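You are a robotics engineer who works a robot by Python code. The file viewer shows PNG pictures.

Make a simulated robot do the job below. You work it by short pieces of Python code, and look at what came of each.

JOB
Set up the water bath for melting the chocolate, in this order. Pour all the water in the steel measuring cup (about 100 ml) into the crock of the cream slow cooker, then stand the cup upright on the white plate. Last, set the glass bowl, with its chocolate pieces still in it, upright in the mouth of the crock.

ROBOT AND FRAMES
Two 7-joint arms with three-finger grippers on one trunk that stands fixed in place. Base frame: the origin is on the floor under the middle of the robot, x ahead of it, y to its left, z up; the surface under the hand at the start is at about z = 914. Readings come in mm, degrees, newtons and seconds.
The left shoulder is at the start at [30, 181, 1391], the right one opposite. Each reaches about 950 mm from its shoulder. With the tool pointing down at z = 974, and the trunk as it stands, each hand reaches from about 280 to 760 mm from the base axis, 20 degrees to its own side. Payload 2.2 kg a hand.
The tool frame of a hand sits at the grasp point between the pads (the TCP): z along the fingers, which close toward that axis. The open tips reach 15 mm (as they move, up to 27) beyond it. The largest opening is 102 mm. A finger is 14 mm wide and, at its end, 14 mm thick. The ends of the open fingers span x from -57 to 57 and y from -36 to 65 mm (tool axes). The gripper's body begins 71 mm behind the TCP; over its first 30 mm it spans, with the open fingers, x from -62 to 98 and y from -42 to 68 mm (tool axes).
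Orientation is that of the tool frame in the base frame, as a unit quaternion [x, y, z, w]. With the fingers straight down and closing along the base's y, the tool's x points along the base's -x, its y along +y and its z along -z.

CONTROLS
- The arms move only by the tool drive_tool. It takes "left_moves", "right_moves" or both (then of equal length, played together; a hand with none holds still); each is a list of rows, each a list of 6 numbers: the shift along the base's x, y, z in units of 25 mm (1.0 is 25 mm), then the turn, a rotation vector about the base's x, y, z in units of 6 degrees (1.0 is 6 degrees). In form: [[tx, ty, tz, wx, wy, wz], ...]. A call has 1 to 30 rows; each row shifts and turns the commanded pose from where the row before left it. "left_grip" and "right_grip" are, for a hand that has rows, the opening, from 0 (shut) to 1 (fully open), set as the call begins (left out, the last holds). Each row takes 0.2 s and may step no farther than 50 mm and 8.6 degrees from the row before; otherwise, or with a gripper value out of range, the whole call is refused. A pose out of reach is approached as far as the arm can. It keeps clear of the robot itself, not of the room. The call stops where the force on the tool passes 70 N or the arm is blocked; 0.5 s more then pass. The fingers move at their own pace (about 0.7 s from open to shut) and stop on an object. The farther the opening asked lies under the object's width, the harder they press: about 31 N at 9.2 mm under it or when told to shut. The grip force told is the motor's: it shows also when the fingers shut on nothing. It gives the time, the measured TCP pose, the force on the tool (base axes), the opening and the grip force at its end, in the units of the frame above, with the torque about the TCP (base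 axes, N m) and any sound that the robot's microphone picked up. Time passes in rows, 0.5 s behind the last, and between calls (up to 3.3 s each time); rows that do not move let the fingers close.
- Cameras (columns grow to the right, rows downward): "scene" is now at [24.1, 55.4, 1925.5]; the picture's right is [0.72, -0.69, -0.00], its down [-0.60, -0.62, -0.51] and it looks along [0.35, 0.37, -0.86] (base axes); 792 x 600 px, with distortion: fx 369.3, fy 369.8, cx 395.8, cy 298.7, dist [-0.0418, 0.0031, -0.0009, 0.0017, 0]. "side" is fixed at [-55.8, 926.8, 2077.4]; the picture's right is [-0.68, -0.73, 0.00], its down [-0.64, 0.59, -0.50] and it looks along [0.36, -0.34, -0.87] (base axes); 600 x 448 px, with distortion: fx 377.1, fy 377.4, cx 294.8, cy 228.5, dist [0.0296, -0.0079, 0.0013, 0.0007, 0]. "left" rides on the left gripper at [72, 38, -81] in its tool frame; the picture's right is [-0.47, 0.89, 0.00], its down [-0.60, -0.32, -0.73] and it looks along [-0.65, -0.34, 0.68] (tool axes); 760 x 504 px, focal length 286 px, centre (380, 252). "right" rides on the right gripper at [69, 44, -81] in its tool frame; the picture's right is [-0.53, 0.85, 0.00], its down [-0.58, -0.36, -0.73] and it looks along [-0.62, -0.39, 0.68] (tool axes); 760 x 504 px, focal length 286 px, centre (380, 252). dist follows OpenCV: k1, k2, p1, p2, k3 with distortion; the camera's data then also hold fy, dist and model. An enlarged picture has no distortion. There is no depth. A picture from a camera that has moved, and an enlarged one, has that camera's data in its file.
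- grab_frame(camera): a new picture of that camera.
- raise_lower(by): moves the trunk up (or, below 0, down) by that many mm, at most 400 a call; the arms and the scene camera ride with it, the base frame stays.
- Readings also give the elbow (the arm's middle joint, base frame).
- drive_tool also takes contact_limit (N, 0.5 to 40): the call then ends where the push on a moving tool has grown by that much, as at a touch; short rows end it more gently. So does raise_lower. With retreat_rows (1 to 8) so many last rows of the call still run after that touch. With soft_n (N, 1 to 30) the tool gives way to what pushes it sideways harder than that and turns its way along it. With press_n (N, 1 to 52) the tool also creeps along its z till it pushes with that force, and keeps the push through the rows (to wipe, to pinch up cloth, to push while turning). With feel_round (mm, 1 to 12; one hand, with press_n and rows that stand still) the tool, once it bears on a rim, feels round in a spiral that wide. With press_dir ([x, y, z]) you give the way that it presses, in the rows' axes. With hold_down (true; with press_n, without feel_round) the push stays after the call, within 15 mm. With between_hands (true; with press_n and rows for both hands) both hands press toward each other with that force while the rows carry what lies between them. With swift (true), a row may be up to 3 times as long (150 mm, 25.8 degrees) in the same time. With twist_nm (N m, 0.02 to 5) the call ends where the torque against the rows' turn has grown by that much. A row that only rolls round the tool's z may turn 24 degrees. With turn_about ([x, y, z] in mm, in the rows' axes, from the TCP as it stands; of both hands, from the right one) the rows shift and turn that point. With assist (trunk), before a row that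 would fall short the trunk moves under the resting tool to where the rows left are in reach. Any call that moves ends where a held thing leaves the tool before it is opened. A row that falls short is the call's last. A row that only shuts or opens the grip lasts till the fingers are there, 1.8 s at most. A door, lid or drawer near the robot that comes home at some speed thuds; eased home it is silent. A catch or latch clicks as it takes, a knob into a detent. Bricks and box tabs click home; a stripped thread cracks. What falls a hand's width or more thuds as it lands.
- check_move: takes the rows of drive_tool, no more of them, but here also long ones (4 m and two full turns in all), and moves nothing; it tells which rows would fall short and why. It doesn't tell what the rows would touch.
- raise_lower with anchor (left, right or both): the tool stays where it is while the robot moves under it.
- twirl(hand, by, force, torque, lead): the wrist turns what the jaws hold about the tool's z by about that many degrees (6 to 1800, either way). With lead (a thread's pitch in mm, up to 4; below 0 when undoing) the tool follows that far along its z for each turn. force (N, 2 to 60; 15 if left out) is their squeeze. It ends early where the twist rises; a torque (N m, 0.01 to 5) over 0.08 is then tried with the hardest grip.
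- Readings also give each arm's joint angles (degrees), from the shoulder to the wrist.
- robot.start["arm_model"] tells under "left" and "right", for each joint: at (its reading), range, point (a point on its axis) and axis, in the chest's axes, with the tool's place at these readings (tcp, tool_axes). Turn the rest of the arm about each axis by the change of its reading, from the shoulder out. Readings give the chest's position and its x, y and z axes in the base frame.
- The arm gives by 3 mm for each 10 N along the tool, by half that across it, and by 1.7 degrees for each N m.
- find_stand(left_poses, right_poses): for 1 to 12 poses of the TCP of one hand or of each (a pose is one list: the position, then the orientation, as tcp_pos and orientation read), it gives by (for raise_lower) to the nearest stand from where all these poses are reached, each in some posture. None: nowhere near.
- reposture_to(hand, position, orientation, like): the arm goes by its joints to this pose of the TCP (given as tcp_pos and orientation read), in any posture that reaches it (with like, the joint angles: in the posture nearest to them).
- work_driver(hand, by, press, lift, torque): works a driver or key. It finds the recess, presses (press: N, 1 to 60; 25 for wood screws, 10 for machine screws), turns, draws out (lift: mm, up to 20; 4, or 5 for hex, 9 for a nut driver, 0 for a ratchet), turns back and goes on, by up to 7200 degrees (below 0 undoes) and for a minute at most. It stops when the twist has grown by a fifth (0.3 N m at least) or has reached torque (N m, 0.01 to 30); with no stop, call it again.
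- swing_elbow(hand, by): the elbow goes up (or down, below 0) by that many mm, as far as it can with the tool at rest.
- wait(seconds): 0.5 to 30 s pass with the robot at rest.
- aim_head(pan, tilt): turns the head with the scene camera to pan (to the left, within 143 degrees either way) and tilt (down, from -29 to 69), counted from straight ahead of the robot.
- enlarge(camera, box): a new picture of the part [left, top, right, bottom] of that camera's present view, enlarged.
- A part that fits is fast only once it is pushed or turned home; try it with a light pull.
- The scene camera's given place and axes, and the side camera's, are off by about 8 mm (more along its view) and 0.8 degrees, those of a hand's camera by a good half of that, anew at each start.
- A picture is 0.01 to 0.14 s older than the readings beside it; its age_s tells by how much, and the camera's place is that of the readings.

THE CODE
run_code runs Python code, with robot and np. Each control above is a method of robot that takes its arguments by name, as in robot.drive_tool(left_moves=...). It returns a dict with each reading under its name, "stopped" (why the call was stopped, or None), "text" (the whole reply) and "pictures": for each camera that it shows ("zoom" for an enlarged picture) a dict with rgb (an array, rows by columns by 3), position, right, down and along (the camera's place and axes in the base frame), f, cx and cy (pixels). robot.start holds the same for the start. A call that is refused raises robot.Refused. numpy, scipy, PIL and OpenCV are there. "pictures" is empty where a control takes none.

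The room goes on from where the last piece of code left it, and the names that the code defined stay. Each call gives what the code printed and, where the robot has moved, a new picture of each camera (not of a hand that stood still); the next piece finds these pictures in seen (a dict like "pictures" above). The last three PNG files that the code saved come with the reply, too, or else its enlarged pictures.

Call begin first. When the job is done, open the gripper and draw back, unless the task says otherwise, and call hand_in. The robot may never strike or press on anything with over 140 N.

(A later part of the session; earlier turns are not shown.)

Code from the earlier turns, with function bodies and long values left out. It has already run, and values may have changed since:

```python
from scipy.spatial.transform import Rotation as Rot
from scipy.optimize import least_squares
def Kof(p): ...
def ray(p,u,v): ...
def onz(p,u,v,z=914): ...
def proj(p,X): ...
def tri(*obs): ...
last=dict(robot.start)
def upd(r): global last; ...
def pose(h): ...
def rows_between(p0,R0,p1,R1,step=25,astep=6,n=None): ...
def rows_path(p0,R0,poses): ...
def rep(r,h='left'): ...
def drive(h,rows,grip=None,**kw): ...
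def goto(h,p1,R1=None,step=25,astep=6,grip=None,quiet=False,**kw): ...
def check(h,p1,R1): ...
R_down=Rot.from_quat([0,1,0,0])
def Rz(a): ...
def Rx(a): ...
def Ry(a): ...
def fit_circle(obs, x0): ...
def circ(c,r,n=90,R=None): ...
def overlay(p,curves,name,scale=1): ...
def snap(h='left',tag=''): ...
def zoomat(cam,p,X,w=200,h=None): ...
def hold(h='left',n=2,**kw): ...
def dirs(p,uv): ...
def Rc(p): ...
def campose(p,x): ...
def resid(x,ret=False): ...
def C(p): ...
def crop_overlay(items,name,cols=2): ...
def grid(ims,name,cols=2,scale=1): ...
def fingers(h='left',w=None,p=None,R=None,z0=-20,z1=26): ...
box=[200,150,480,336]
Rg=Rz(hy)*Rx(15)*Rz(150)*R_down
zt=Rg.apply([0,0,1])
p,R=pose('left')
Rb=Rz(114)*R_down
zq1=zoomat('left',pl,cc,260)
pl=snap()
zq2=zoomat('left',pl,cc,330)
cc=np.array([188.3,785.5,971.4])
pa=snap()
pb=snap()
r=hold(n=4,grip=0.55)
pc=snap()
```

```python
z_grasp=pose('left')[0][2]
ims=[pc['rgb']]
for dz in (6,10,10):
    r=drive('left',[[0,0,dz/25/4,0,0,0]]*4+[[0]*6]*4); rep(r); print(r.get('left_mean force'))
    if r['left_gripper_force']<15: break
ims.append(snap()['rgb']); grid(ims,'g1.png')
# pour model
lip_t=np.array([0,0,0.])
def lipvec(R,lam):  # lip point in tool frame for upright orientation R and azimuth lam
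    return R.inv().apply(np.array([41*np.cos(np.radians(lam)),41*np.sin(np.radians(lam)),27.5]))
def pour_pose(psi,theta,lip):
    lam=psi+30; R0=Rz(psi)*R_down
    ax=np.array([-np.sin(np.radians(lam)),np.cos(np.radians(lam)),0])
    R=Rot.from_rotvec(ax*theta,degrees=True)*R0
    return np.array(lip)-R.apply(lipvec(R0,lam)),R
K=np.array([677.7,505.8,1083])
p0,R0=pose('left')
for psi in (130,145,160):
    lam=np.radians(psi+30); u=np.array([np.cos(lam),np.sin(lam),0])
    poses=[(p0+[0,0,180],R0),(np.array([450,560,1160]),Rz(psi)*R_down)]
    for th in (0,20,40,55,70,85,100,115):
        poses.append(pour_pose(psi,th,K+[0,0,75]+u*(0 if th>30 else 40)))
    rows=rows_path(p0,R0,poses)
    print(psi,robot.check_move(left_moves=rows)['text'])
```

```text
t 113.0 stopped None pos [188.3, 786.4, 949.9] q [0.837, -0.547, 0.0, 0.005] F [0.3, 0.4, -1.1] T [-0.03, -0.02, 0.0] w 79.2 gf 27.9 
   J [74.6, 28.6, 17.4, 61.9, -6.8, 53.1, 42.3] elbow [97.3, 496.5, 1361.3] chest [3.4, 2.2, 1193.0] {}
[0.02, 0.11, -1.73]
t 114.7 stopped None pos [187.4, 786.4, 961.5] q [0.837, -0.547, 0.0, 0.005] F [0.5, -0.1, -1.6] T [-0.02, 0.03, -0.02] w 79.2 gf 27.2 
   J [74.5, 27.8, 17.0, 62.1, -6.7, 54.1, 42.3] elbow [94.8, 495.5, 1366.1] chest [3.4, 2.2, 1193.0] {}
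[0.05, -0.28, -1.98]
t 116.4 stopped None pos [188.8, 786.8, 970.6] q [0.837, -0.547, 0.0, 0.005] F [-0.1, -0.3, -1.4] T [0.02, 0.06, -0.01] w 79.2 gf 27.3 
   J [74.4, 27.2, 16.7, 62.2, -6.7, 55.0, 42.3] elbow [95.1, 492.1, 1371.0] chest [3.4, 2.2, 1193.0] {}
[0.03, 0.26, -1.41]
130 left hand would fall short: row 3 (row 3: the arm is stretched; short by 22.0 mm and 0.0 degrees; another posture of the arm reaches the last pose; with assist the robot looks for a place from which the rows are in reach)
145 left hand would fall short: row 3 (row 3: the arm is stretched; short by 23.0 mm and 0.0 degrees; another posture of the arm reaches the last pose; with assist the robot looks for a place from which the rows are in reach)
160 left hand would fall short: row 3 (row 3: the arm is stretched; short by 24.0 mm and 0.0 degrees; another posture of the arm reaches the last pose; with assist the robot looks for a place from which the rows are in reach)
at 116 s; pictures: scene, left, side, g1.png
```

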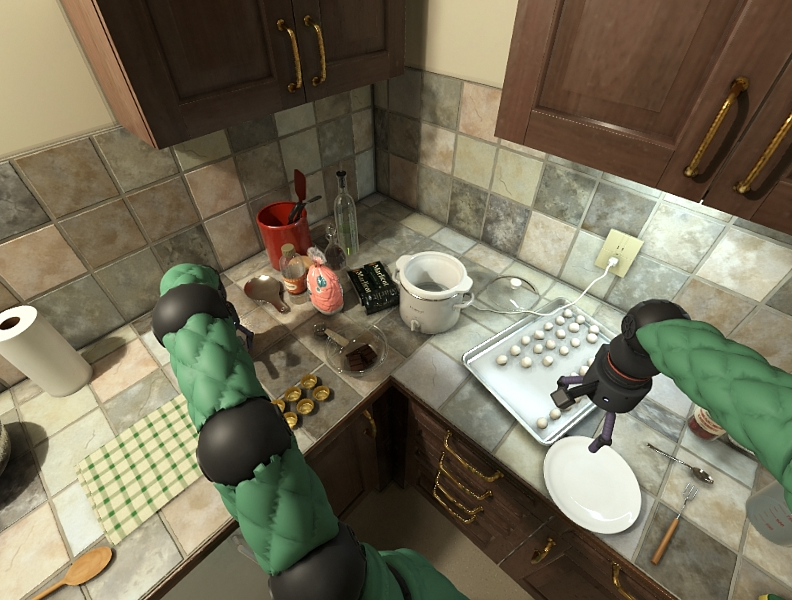

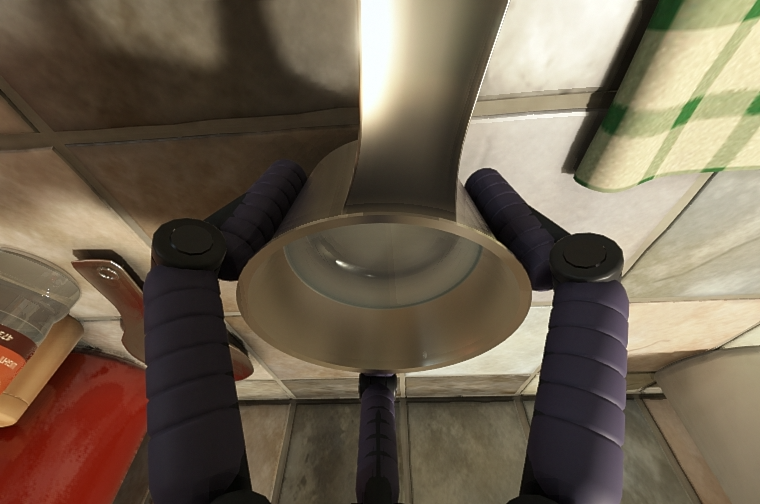

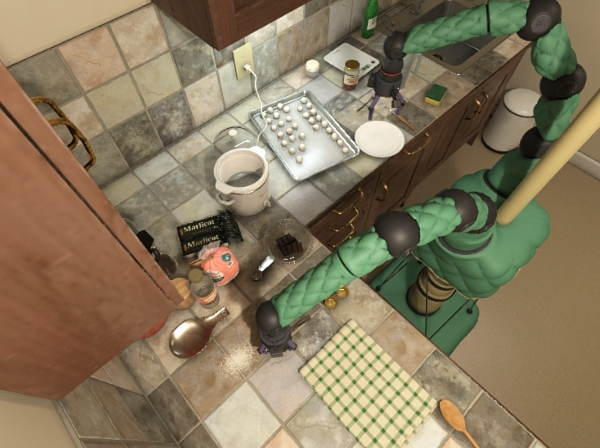

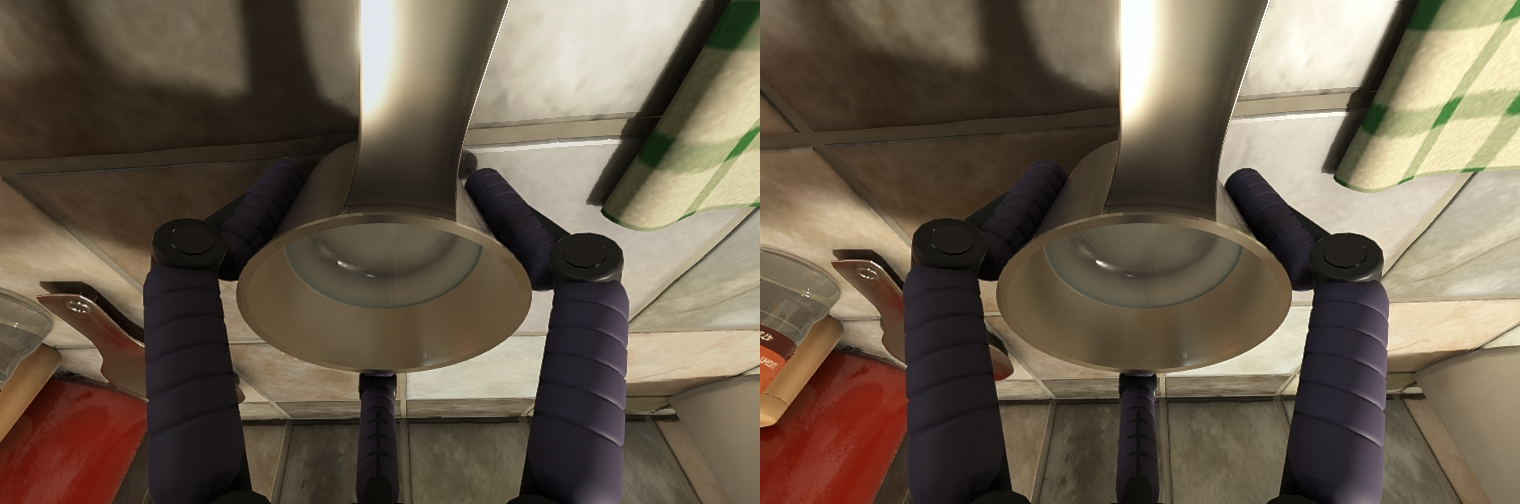

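```python
AM=robot.start['arm_model']
def fk(h,q,full=False):
    m=AM[h]; Rm=np.eye(3); t=np.zeros(3); pts=[]
    for i in range(7):
        a=np.array(m['axis'][i]);a=a/np.linalg.norm(a);pt=np.array(m['point'][i])
        pts.append(Rm@pt+t)
        Ri=Rot.from_rotvec(a*(q[i]-m['at'][i]),degrees=True).as_matrix()
        t=t+Rm@(pt-Ri@pt); Rm=Rm@Ri
    Cx=np.array(last['chest axes']).T; c=np.array(last['chest position'])
    P=Cx@(Rm@np.array(m['tcp'])+t)+c; Rt=Rot.from_matrix(Cx@Rm@np.array(m['tool_axes']).T)
    if full: return P,Rt,np.array(pts)@Cx.T+c
    return P,Rt
def ik(h,q0,p,R):
    rg=np.array(AM[h]['range'])
    def f(q):
        P,Rt=fk(h,q); return np.r_[P-p,(Rt*R.inv()).as_rotvec(degrees=True)*4,(q-q0)*0.02]
    s=least_squares(f,np.clip(q0,rg[:,0]+.01,rg[:,1]-.01),bounds=(rg[:,0],rg[:,1])); return s.x,np.linalg.norm(s.fun[:6])
print(fk('left',last['left_joint angles'])[0],pose('left')[0])
def pour_plan(psi):
    lam=np.radians(psi+30); u=np.array([np.cos(lam),np.sin(lam),0]); out=[]
    ths=np.arange(0,116,5)
    for th in ths:
        back=np.interp(th,[0,25,40,115],[95,22,10,0]); hz=np.interp(th,[0,25,45,70,90,115],[85,70,50,40,45,68])
        out.append((th,)+pour_pose(psi,th,K+[0,0,hz]+u*back))
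    return out
for psi in (120,135,160,176):
    q=np.array(last['left_joint angles']); pl_=pour_plan(psi)
    for a in np.linspace(0,1,8):
        q,e=ik('left',q,p0*(1-a)+pl_[0][1]*a+[0,0,100*(1-a)],Rz(114*(1-a)+psi*a)*R_down)
    print('psi',psi)
    for th,p,R in pl_:
        q,e=ik('left',q,p,R)
        if th%15==0 or th==115: print(th,p.round(),q.round(),round(e,1),'wrist',fk('left',q,True)[2][5].round())
```

```text
[186.914 783.673 974.289] [188.8 786.8 970.6]
psi 120
0 [ 631.  533. 1140.] [ 24.  54.  -2.  29. -18.  90.  94.] 0.0 wrist [ 631.  533. 1369.]
15 [ 674.  508. 1143.] [25. 50.  1. 32. -6. 79. 93.] 0.0 wrist [ 623.  538. 1364.]
30 [ 705.  490. 1145.] [27. 45.  6. 38.  9. 66. 87.] 0.0 wrist [ 606.  547. 1343.]
45 [ 712.  486. 1143.] [31. 38. 13. 46. 28. 56. 72.] 0.0 wrist [ 572.  567. 1304.]
60 [ 710.  487. 1149.] [35. 33. 20. 49. 51. 53. 53.] 0.0 wrist [ 538.  586. 1263.]
75 [ 705.  490. 1157.] [39. 32. 26. 49. 72. 58. 36.] 0.0 wrist [ 514.  600. 1216.]
90 [ 699.  494. 1169.] [41. 33. 30. 48. 87. 67. 24.] 0.0 wrist [ 501.  608. 1169.]
105 [ 690.  498. 1189.] [ 42.  36.  31.  45. 100.  78.  18.] 0.0 wrist [ 499.  609. 1129.]
115 [ 684.  502. 1200.] [ 42.  40.  32.  43. 108.  85.  16.] 0.0 wrist [ 505.  606. 1103.]
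psi 135
0 [ 626.  520. 1140.] [ 23.  48.   2.  35. -18.  86. 111.] 0.0 wrist [ 626.  520. 1369.]
15 [ 673.  507. 1143.] [ 24.  44.   5.  38.  -9.  72. 110.] 0.0 wrist [ 616.  522. 1364.]
30 [ 708.  498. 1145.] [ 26.  38.  11.  44.   4.  56. 103.] 0.0 wrist [ 598.  527. 1343.]
45 [ 715.  496. 1143.] [29. 30. 19. 52. 25. 41. 84.] 0.0 wrist [ 559.  537. 1304.]
60 [ 713.  496. 1149.] [33. 22. 32. 52. 56. 36. 55.] 0.0 wrist [ 522.  547. 1263.]
75 [ 708.  498. 1157.] [36. 18. 45. 48. 83. 43. 30.] 0.0 wrist [ 495.  555. 1216.]
90 [ 701.  500. 1169.] [ 39.  18.  52.  44. 101.  54.  15.] 0.0 wrist [ 480.  559. 1169.]
105 [ 692.  502. 1189.] [ 40.  21.  55.  39. 113.  67.   8.] 0.0 wrist [ 479.  559. 1129.]
115 [ 685.  504. 1200.] [ 40.  25.  56.  36. 119.  76.   5.] 0.0 wrist [ 485.  557. 1103.]
psi 160
0 [ 625.  496. 1140.] [ 22.  43.   6.  40. -19.  83. 139.] 0.0 wrist [ 625.  496. 1369.]
15 [ 673.  505. 1143.] [ 22.  39.   9.  43. -16.  66. 139.] 0.0 wrist [ 615.  495. 1364.]
30 [ 708.  511. 1145.] [ 23.  33.  15.  49. -13.  46. 137.] 0.0 wrist [ 596.  491. 1343.]
45 [ 716.  513. 1143.] [ 25.  24.  23.  59.  -4.  22. 130.] 0.0 wrist [ 557.  485. 1304.]
60 [ 714.  512. 1149.] [28.  7. 59. 40. 38. 11. 87.] 0.0 wrist [ 519.  478. 1263.]
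75 [ 709.  511. 1157.] [30.  1. 95.  2. 78. 16. 49.] 0.0 wrist [ 492.  473. 1216.]
90 [ 701.  510. 1169.] [ 32.   0.  95.  10. 128.  29.  -1.] 0.0 wrist [ 476.  470. 1169.]
105 [ 692.  508. 1189.] [ 33.   5.  95.  10. 140.  47. -11.] 0.0 wrist [ 475.  470. 1129.]
115 [ 685.  507. 1200.] [ 34.  11.  94.   6. 144.  57. -14.] 0.0 wrist [ 481.  471. 1103.]
psi 176
0 [ 629.  482. 1140.] [ 20.  42.   7.  41. -19.  83. 157.] 0.0 wrist [ 629.  482. 1369.]
15 [ 674.  504. 1143.] [ 20.  38.  11.  44. -21.  66. 158.] 0.0 wrist [ 621.  478. 1364.]
30 [ 706.  520. 1145.] [ 21.  32.  17.  50. -26.  45. 162.] 0.0 wrist [ 603.  469. 1343.]
45 [ 713.  523. 1143.] [ 22.  17.  42.  45. -36.  26. 172.] 0.0 wrist [ 568.  452. 1304.]
60 [ 711.  522. 1149.] [ 23.   3.  85.   9. -39.  17. 172.] 0.0 wrist [ 533.  435. 1263.]
75 [ 706.  520. 1157.] [ 26.   1.  95.   3. -40.   0. 172.] 17.8 wrist [ 508.  443. 1225.]
90 [ 699.  516. 1169.] [ 26.  -2.  95.  17.  -4. -29. 135.] 0.0 wrist [ 494.  416. 1169.]
105 [ 691.  512. 1189.] [ 28.   3.  95.  16. -10. -47. 141.] 0.0 wrist [ 492.  415. 1129.]
115 [ 685.  509. 1200.] [ 28.   9.  94.  12. -13. -58. 142.] 0.0 wrist [ 498.  418. 1103.]
at 116 s; pictures: none, as the robot has not moved
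```

```python
from scipy.spatial.transform import Slerp
def smooth(h,p1,R1=None,n=20,grip=None,quiet=False,**kw):
    p0,R0=pose(h); R1=R0 if R1 is None else R1
    rv=(R1*R0.inv()).as_rotvec(); s=(1-np.cos(np.linspace(0,np.pi,n+1)[1:]))/2
    poses=[(p0+(np.array(p1)-p0)*a,Rot.from_rotvec(rv*a)*R0) for a in s]
    r=drive(h,rows_path(p0,R0,poses),grip,**kw)
    if not quiet: rep(r,h)
    return r
psi=125; plan=pour_plan(psi)
r=smooth('left',[200,740,1145],Rz(118)*R_down,n=18)
assert not r['stopped'] and r['left_gripper_force']>15
r=smooth('left',[540,540,1145],Rz(psi)*R_down,n=28)
r=upd(robot.aim_head(pan=36,tilt=45))
r=hold(n=4); rep(r); print(r.get('left_mean force'))
```

```text
t 120.6 stopped None pos [200.4, 739.6, 1144.4] q [0.857, -0.514, -0.002, -0.002] F [-0.5, -1.2, -1.7] T [0.01, 0.02, -0.01] w 79.2 gf 27.5 
   J [70.0, 9.8, 13.1, 70.0, -7.2, 67.9, 49.7] elbow [78.4, 420.3, 1469.3] chest [3.3, 1.8, 1193.0] {}
t 126.4 stopped None pos [540.4, 538.9, 1144.8] q [0.887, -0.461, 0.003, 0.0] F [-0.6, -0.3, -2.4] T [-0.02, 0.03, -0.01] w 79.2 gf 27.5 
   J [28.2, 25.3, 12.7, 58.0, -18.1, 74.5, 100.1] elbow [231.1, 384.7, 1431.9] chest [4.9, 1.5, 1191.9] {}
t 128.3 stopped None pos [540.5, 539.1, 1144.8] q [0.887, -0.461, 0.003, 0.0] F [-0.1, -0.6, -2.2] T [0.02, -0.03, 0.01] w 79.2 gf 27.8 
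   J [28.3, 25.3, 12.7, 58.0, -18.1, 74.5, 100.1] elbow [231.1, 384.7, 1431.9] chest [5.0, 1.6, 1191.9] {}
[0.14, -0.06, -1.45]
at 128 s; pictures: scene, left, side
```

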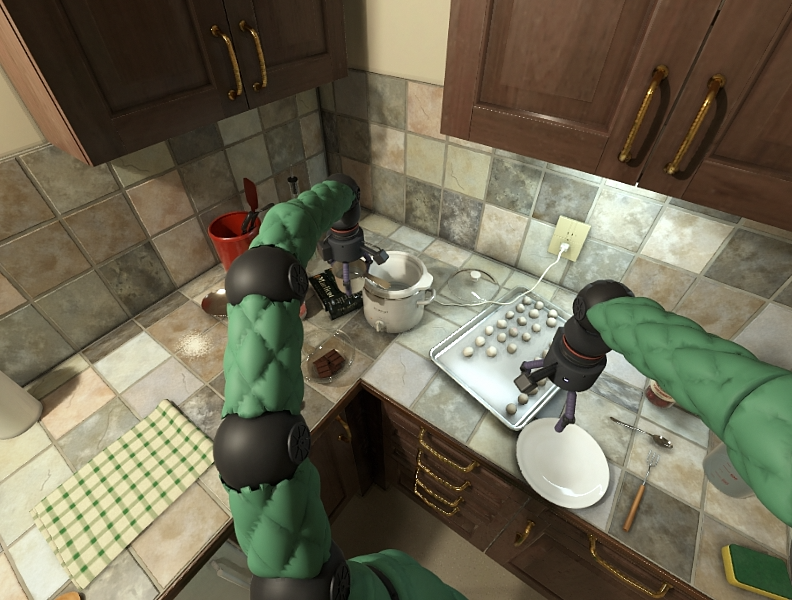

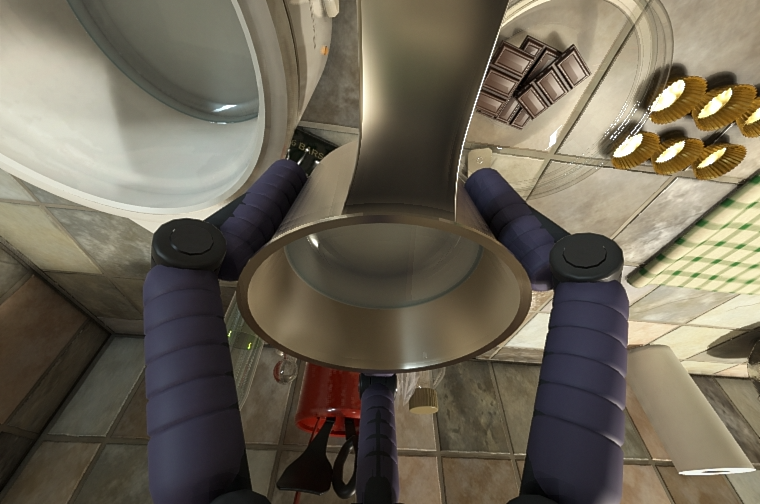

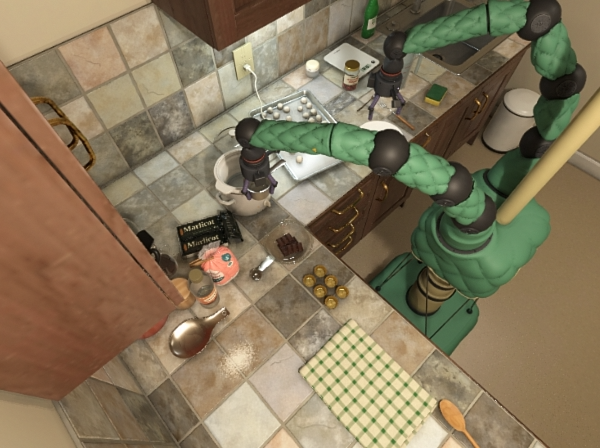

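```python
lam=np.radians(psi+30); u=np.array([np.cos(lam),np.sin(lam),0])
def pp(th):
    back=np.interp(th,[0,25,40,115],[105,22,10,0]); hz=np.interp(th,[0,25,45,70,90,115],[85,72,52,42,46,68])
    return pour_pose(psi,th,K+[0,0,hz]+u*back)
p0,R0=pose('left')
print(robot.check_move(left_moves=rows_path(p0,R0,[pp(t) for t in range(0,116,5)]))['text'])
r=smooth('left',*pp(0),n=12)
p0,R0=pose('left')
ths=25*(1-np.cos(np.linspace(0,np.pi,19)[1:]))/2
r=drive('left',rows_path(p0,R0,[pp(t) for t in ths])+[[0]*6]*2); rep(r); print(pp(25)[0])
pl=snap()
lt=lipvec(Rz(psi)*R_down,psi+30)
def lipnow(): p,R=pose('left'); return p+R.apply(lt)
L=lipnow(); print('lip',L)
drop=np.array([L+[0,0,-z] for z in range(0,170,6)])
overlay(C(pl),[circ(K,78),drop],'o1.png')
ps=robot.grab_frame(camera='scene')['pictures']['scene']; z=zoomat('scene',ps,K+[0,0,30],170); overlay(z,[circ(K,78),drop],'o2.png')
```

```text
every row is in reach
t 131.6 stopped None pos [618.8, 533.2, 1140.4] q [0.887, -0.461, -0.003, -0.001] F [0.2, 0.6, -1.7] T [0.04, 0.01, 0.01] w 79.2 gf 27.5 
   J [24.4, 46.0, 3.2, 36.3, -18.6, 86.0, 100.5] elbow [303.6, 375.0, 1361.2] chest [5.4, 1.5, 1191.9] {}
t 135.7 stopped None pos [700.9, 494.3, 1147.8] q [0.866, -0.451, 0.217, -0.008] F [0.0, -0.3, -3.0] T [-0.04, 0.01, 0.0] w 79.2 gf 27.7 
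   J [25.3, 43.7, 6.4, 37.9, 2.2, 67.9, 95.2] elbow [299.4, 378.6, 1364.1] chest [4.7, 2.7, 1191.8] {}
[ 701.971  494.482 1147.404]
lip [ 656.71   514.982 1155.331]
at 136 s; pictures: scene, left, side, o1.png, o2.png
```

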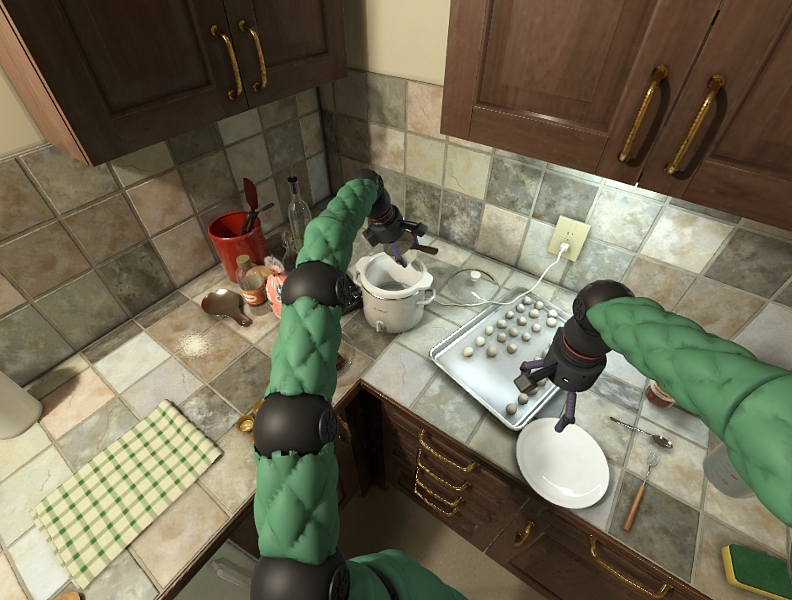

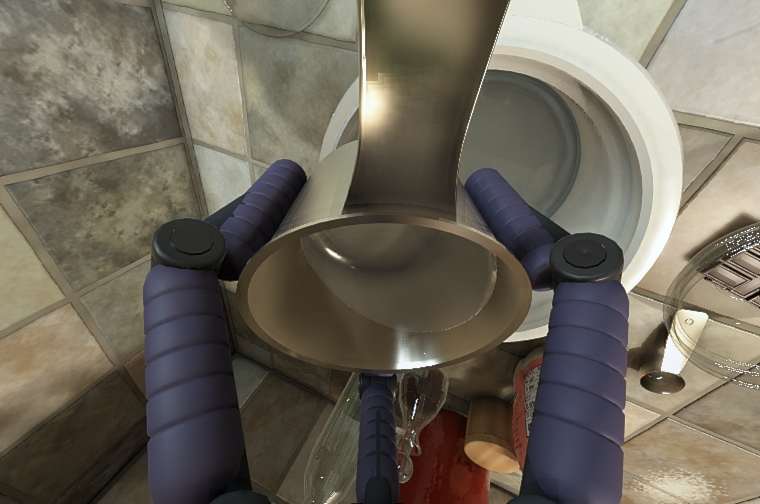

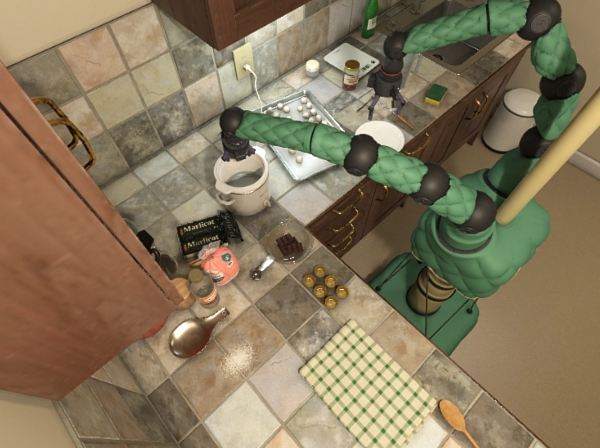

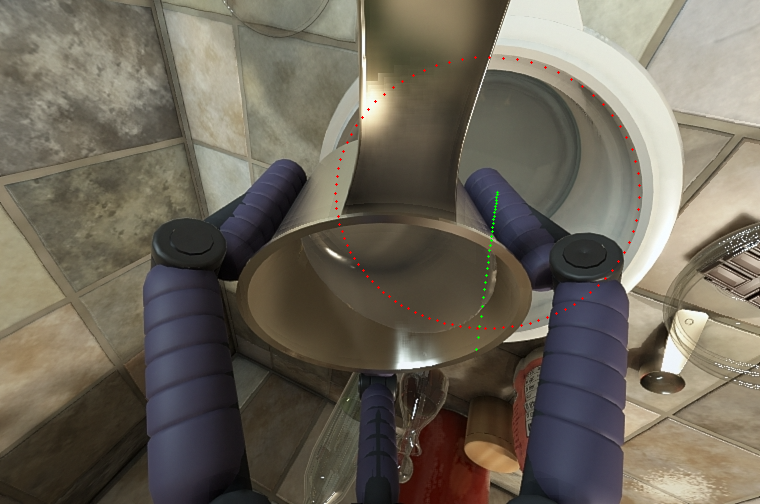

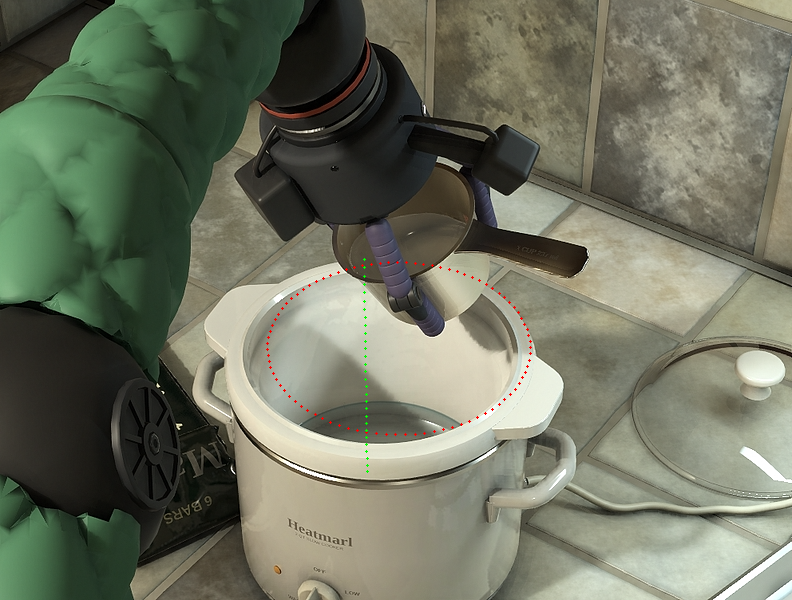

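```python
az=68
axr=np.array([np.sin(np.radians(az)),-np.cos(np.radians(az)),0])
Rr=Rot.from_rotvec(axr*40,degrees=True)*Rz(az+32.4)*R_down
print(check('right',[540,140,1120],Rr))
r=goto('right',[540,140,1120],Rr,step=15,astep=5); hold('right')
pr=robot.grab_frame(camera='right')['pictures']['right']
def blockpts(p,R,r0=42,r1=64,t=17,z0=-72,z1=-120):
    e=np.array([-0.866,0.5,0]); f=np.array([0.5,0.866,0]); P=[]
    for s in (-t,t):
        P+=[e*r1+f*s+[0,0,z] for z in np.linspace(z0,z1,12)]
        for z in (z0,z1): P+=[e*rr+f*s+[0,0,z] for rr in np.linspace(r0,r1,6)]
    return p+R.apply(np.array(P))
zr=zoomat('right',pr,K+[0,0,80]+u*30,250)
overlay(zr,[circ(K,78),drop,blockpts(*pose('left'))],'o1.png',1.5)
```

```text
every row is in reach
t 141.9 stopped None pos [535.9, 143.2, 1122.2] q [0.721, -0.603, -0.104, -0.325] F [-0.2, -0.2, 0.4] T [0.04, 0.0, 0.02] w 99.6 gf 0.2 
   J [-25.3, 20.8, 28.7, 88.4, 24.7, 23.5, -98.9] elbow [238.1, -179.9, 1482.1] chest [4.7, 2.8, 1191.8] {}
at 143 s; pictures: scene, right, side, o1.png
```

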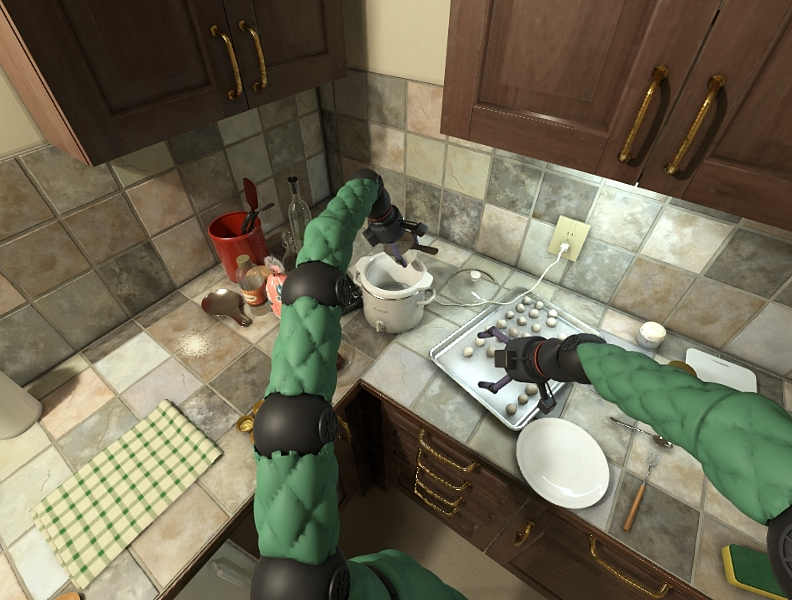

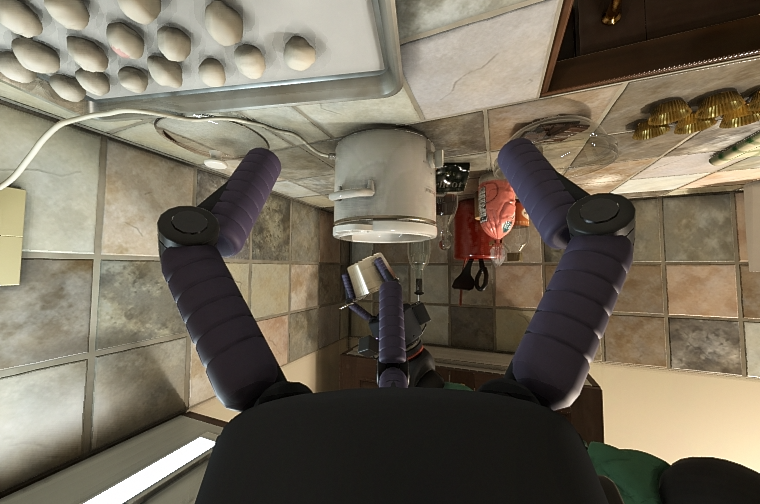

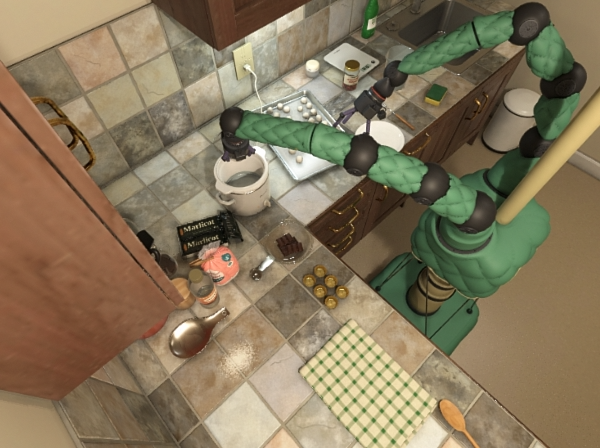

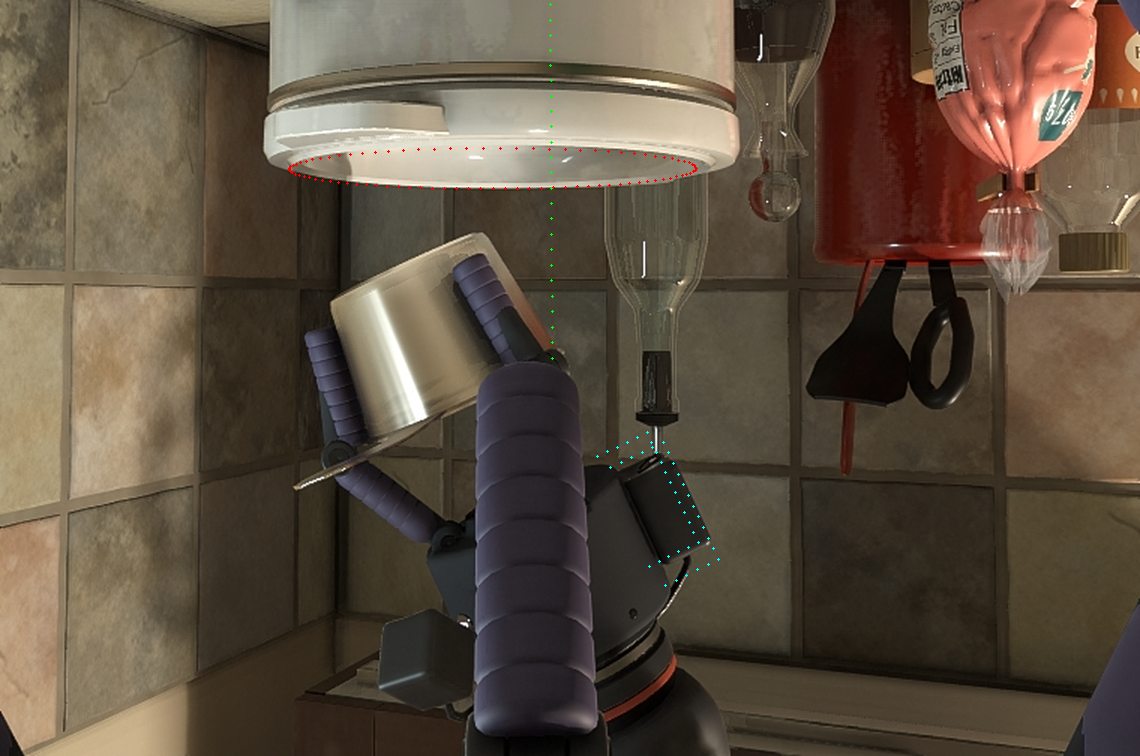

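```python
def pp(th):
    back=np.interp(th,[0,25,40,115],[105,22,4,-12]); hz=np.interp(th,[0,25,45,65,80,90,100,110],[85,72,50,36,36,43,57,73])
    return pour_pose(psi,th,K+[0,0,hz]+u*back)
body=np.vstack([circ([0,0,z],46,24) for z in np.linspace(-72,-228,16)])
cupp=np.vstack([circ([0,0,z],np.interp(z,[-28,30],[42.5,36]),24) for z in np.linspace(-28,30,6)])
def clear(P):
    rr=np.hypot(P[:,0]-K[0],P[:,1]-K[1]); dr=np.maximum(np.maximum(78-rr,rr-95),0); dz=np.maximum(P[:,2]-1085,0)
    return np.hypot(dr,dz).min()
for th in range(25,111,5):
    p,R=pp(th); print(th,round(clear(blockpts(p,R))),round(clear(p+R.apply(body))),round(clear(p+R.apply(cupp))),end=' | ')
def rotimg(z): return np.ascontiguousarray(z['rgb'][::-1,::-1])
goto('right',[540,140,1150],Rr,step=15,quiet=True)
def pourto(t0,t1,n):
    p0,R0=pose('left'); ths=np.linspace(t0,t1,n+1)[1:]
    r=drive('left',rows_path(p0,R0,[pp(t) for t in ths])); rep(r); print('lip',lipnow()); return r
ims=[]
def look():
    pr=robot.grab_frame(camera='right')['pictures']['right']
    ims.append(rotimg(zoomat('right',pr,K+[0,0,40]+u*40,230))); ims.append(snap()['rgb'])
r=pourto(25,47,22); look()
r=pourto(47,65,20); look()
grid(ims,'g1.png')
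```

```text
25 102 113 43 | 30 93 107 39 | 35 85 100 35 | 40 77 94 31 | 45 68 86 28 | 50 61 80 28 | 55 54 73 27 | 60 47 67 26 | 65 40 60 26 | 70 36 55 27 | 75 30 49 30 | 80 25 43 33 | 85 22 40 40 | 90 18 36 48 | 95 17 34 60 | 100 16 32 71 | 105 17 29 82 | 110 19 26 92 | t 148.2 stopped None pos [719.2, 487.4, 1143.5] q [0.813, -0.424, 0.397, -0.02] F [-0.4, -0.6, -2.3] T [-0.04, -0.01, -0.02] w 79.2 gf 28.2 
   J [30.3, 33.2, 16.9, 48.8, 30.3, 48.9, 73.2] elbow [265.3, 393.4, 1378.4] chest [4.4, 2.9, 1191.8] {}
lip [ 675.616  507.745 1132.375]
t 153.7 stopped None pos [717.3, 487.1, 1143.2] q [0.747, -0.389, 0.539, -0.024] F [-0.1, -0.1, -1.9] T [-0.01, -0.01, -0.02] w 79.2 gf 27.3 
   J [35.3, 28.0, 27.0, 51.4, 62.2, 47.7, 44.5] elbow [245.3, 406.0, 1371.7] chest [4.3, 2.9, 1191.8] {}
lip [ 679.129  504.911 1117.451]
at 155 s; pictures: scene, right, left, side, g1.png
```

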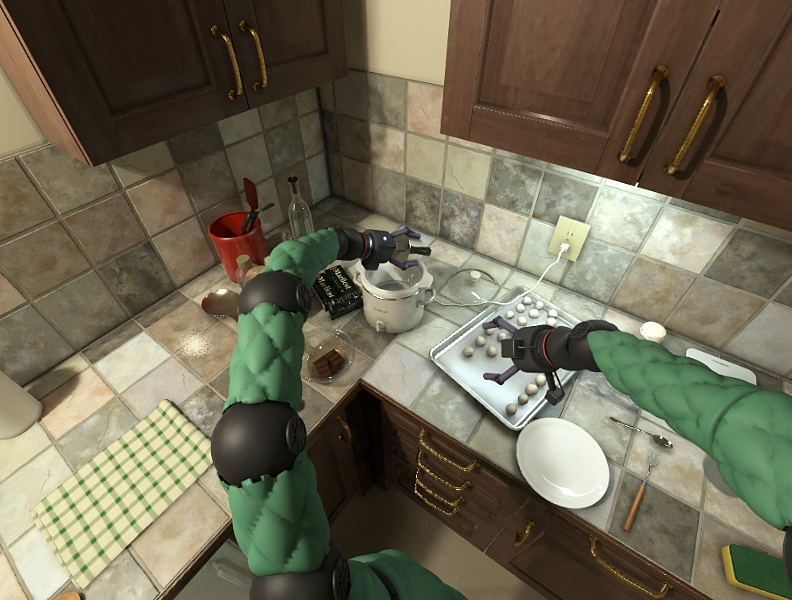

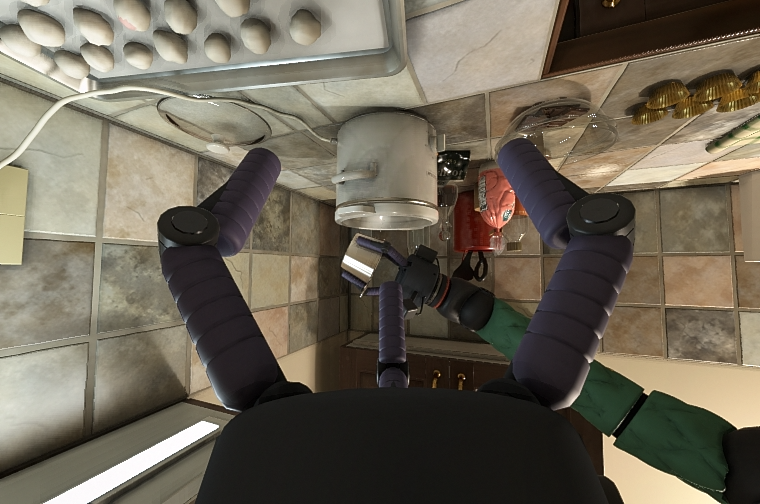

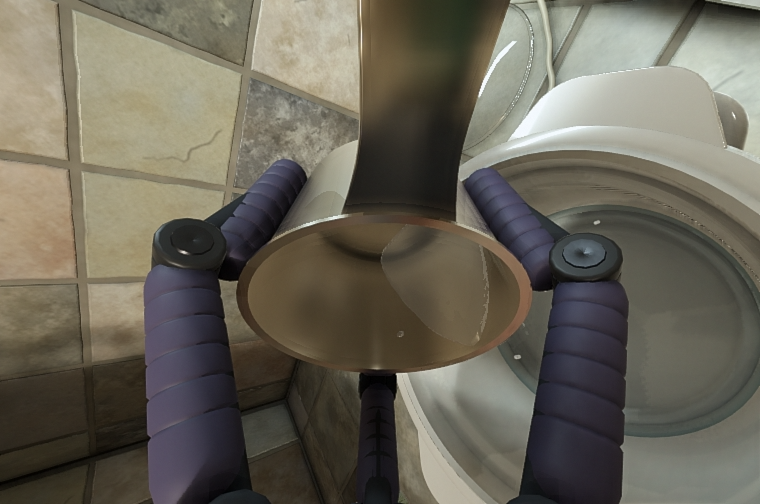

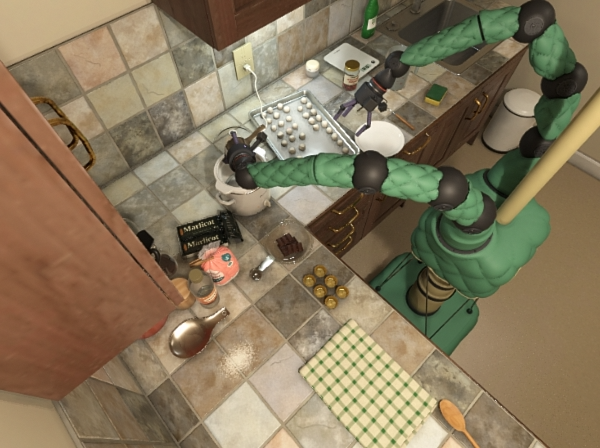

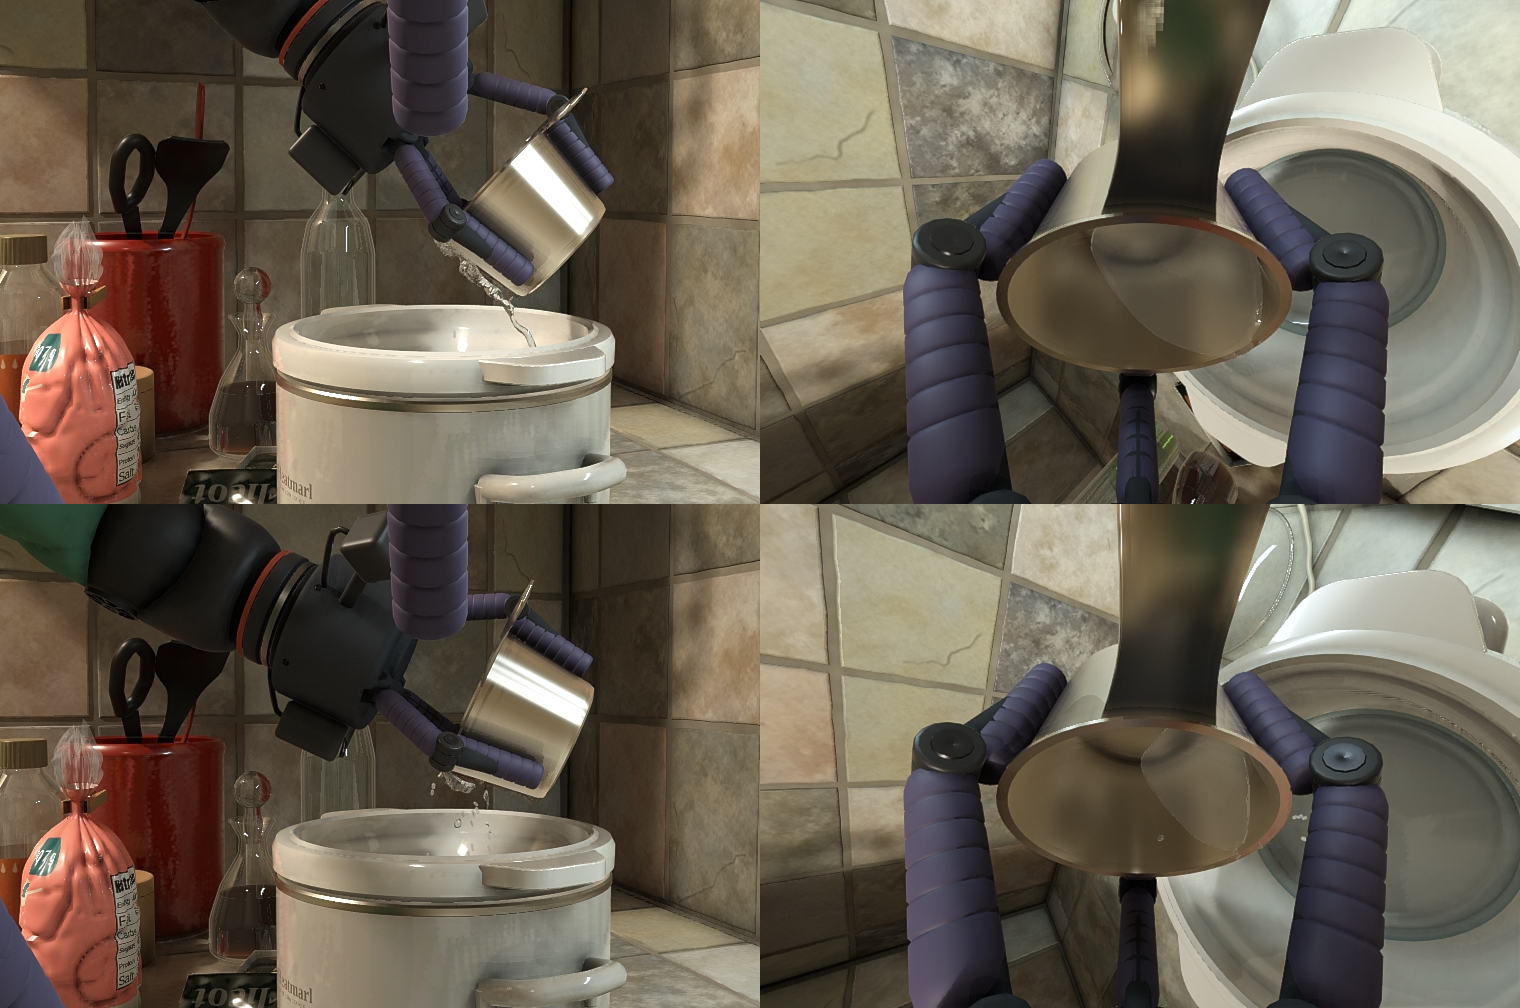

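```python
def pp(th):
    back=np.interp(th,[0,25,40,65,90,110],[105,22,16,16,14,0]); hz=np.interp(th,[0,25,45,65,80,90,100,110],[85,72,50,34,35,44,59,76])
    return pour_pose(psi,th,K+[0,0,hz]+u*back)
for th in range(65,111,5):
    p,R=pp(th); print(th,round(clear(blockpts(p,R))),round(clear(p+R.apply(body))),round(clear(p+R.apply(cupp))),end=' | ')
r=smooth('left',*pp(65),n=6)
ims=[]
r=pourto(65,88,16); look()
r=pourto(88,110,16); r=upd(robot.wait(seconds=4)); print(r.get('left_mean force')); look()
grid(ims,'g1.png')
```

```text
65 32 50 36 | 70 28 47 39 | 75 24 43 42 | 80 20 39 45 | 85 20 39 51 | 90 19 37 58 | 95 19 37 68 | 100 18 36 78 | 105 19 35 89 | 110 21 33 96 | t 157.9 stopped None pos [701.7, 494.8, 1144.1] q [0.749, -0.388, 0.537, -0.021] F [-0.1, -0.2, -0.7] T [-0.01, -0.02, -0.01] w 79.2 gf 27.0 
   J [36.6, 26.1, 27.7, 53.0, 62.3, 48.7, 44.0] elbow [233.4, 410.6, 1373.0] chest [4.4, 2.5, 1192.4] {}
t 161.7 stopped None pos [690.5, 497.8, 1164.6] q [0.638, -0.331, 0.694, -0.031] F [0.1, 0.5, -0.7] T [0.03, -0.01, 0.01] w 79.2 gf 27.1 
   J [41.1, 25.4, 36.3, 51.1, 90.4, 62.3, 20.7] elbow [227.5, 419.6, 1346.6] chest [4.3, 2.5, 1192.4] {}
lip [ 664.291  509.928 1124.56 ]
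t 166.3 stopped None pos [690.1, 502.1, 1206.9] q [0.51, -0.266, 0.817, -0.037] F [0.2, 0.2, -0.7] T [-0.01, 0.01, 0.03] w 79.2 gf 26.3 
   J [41.4, 30.7, 37.8, 46.1, 107.8, 77.9, 12.9] elbow [243.2, 424.9, 1310.7] chest [4.4, 2.5, 1192.4] {}
lip [ 679.245  507.26  1159.017]
[0.02, -0.01, -0.78]
at 170 s; pictures: scene, left, side, g1.png
```

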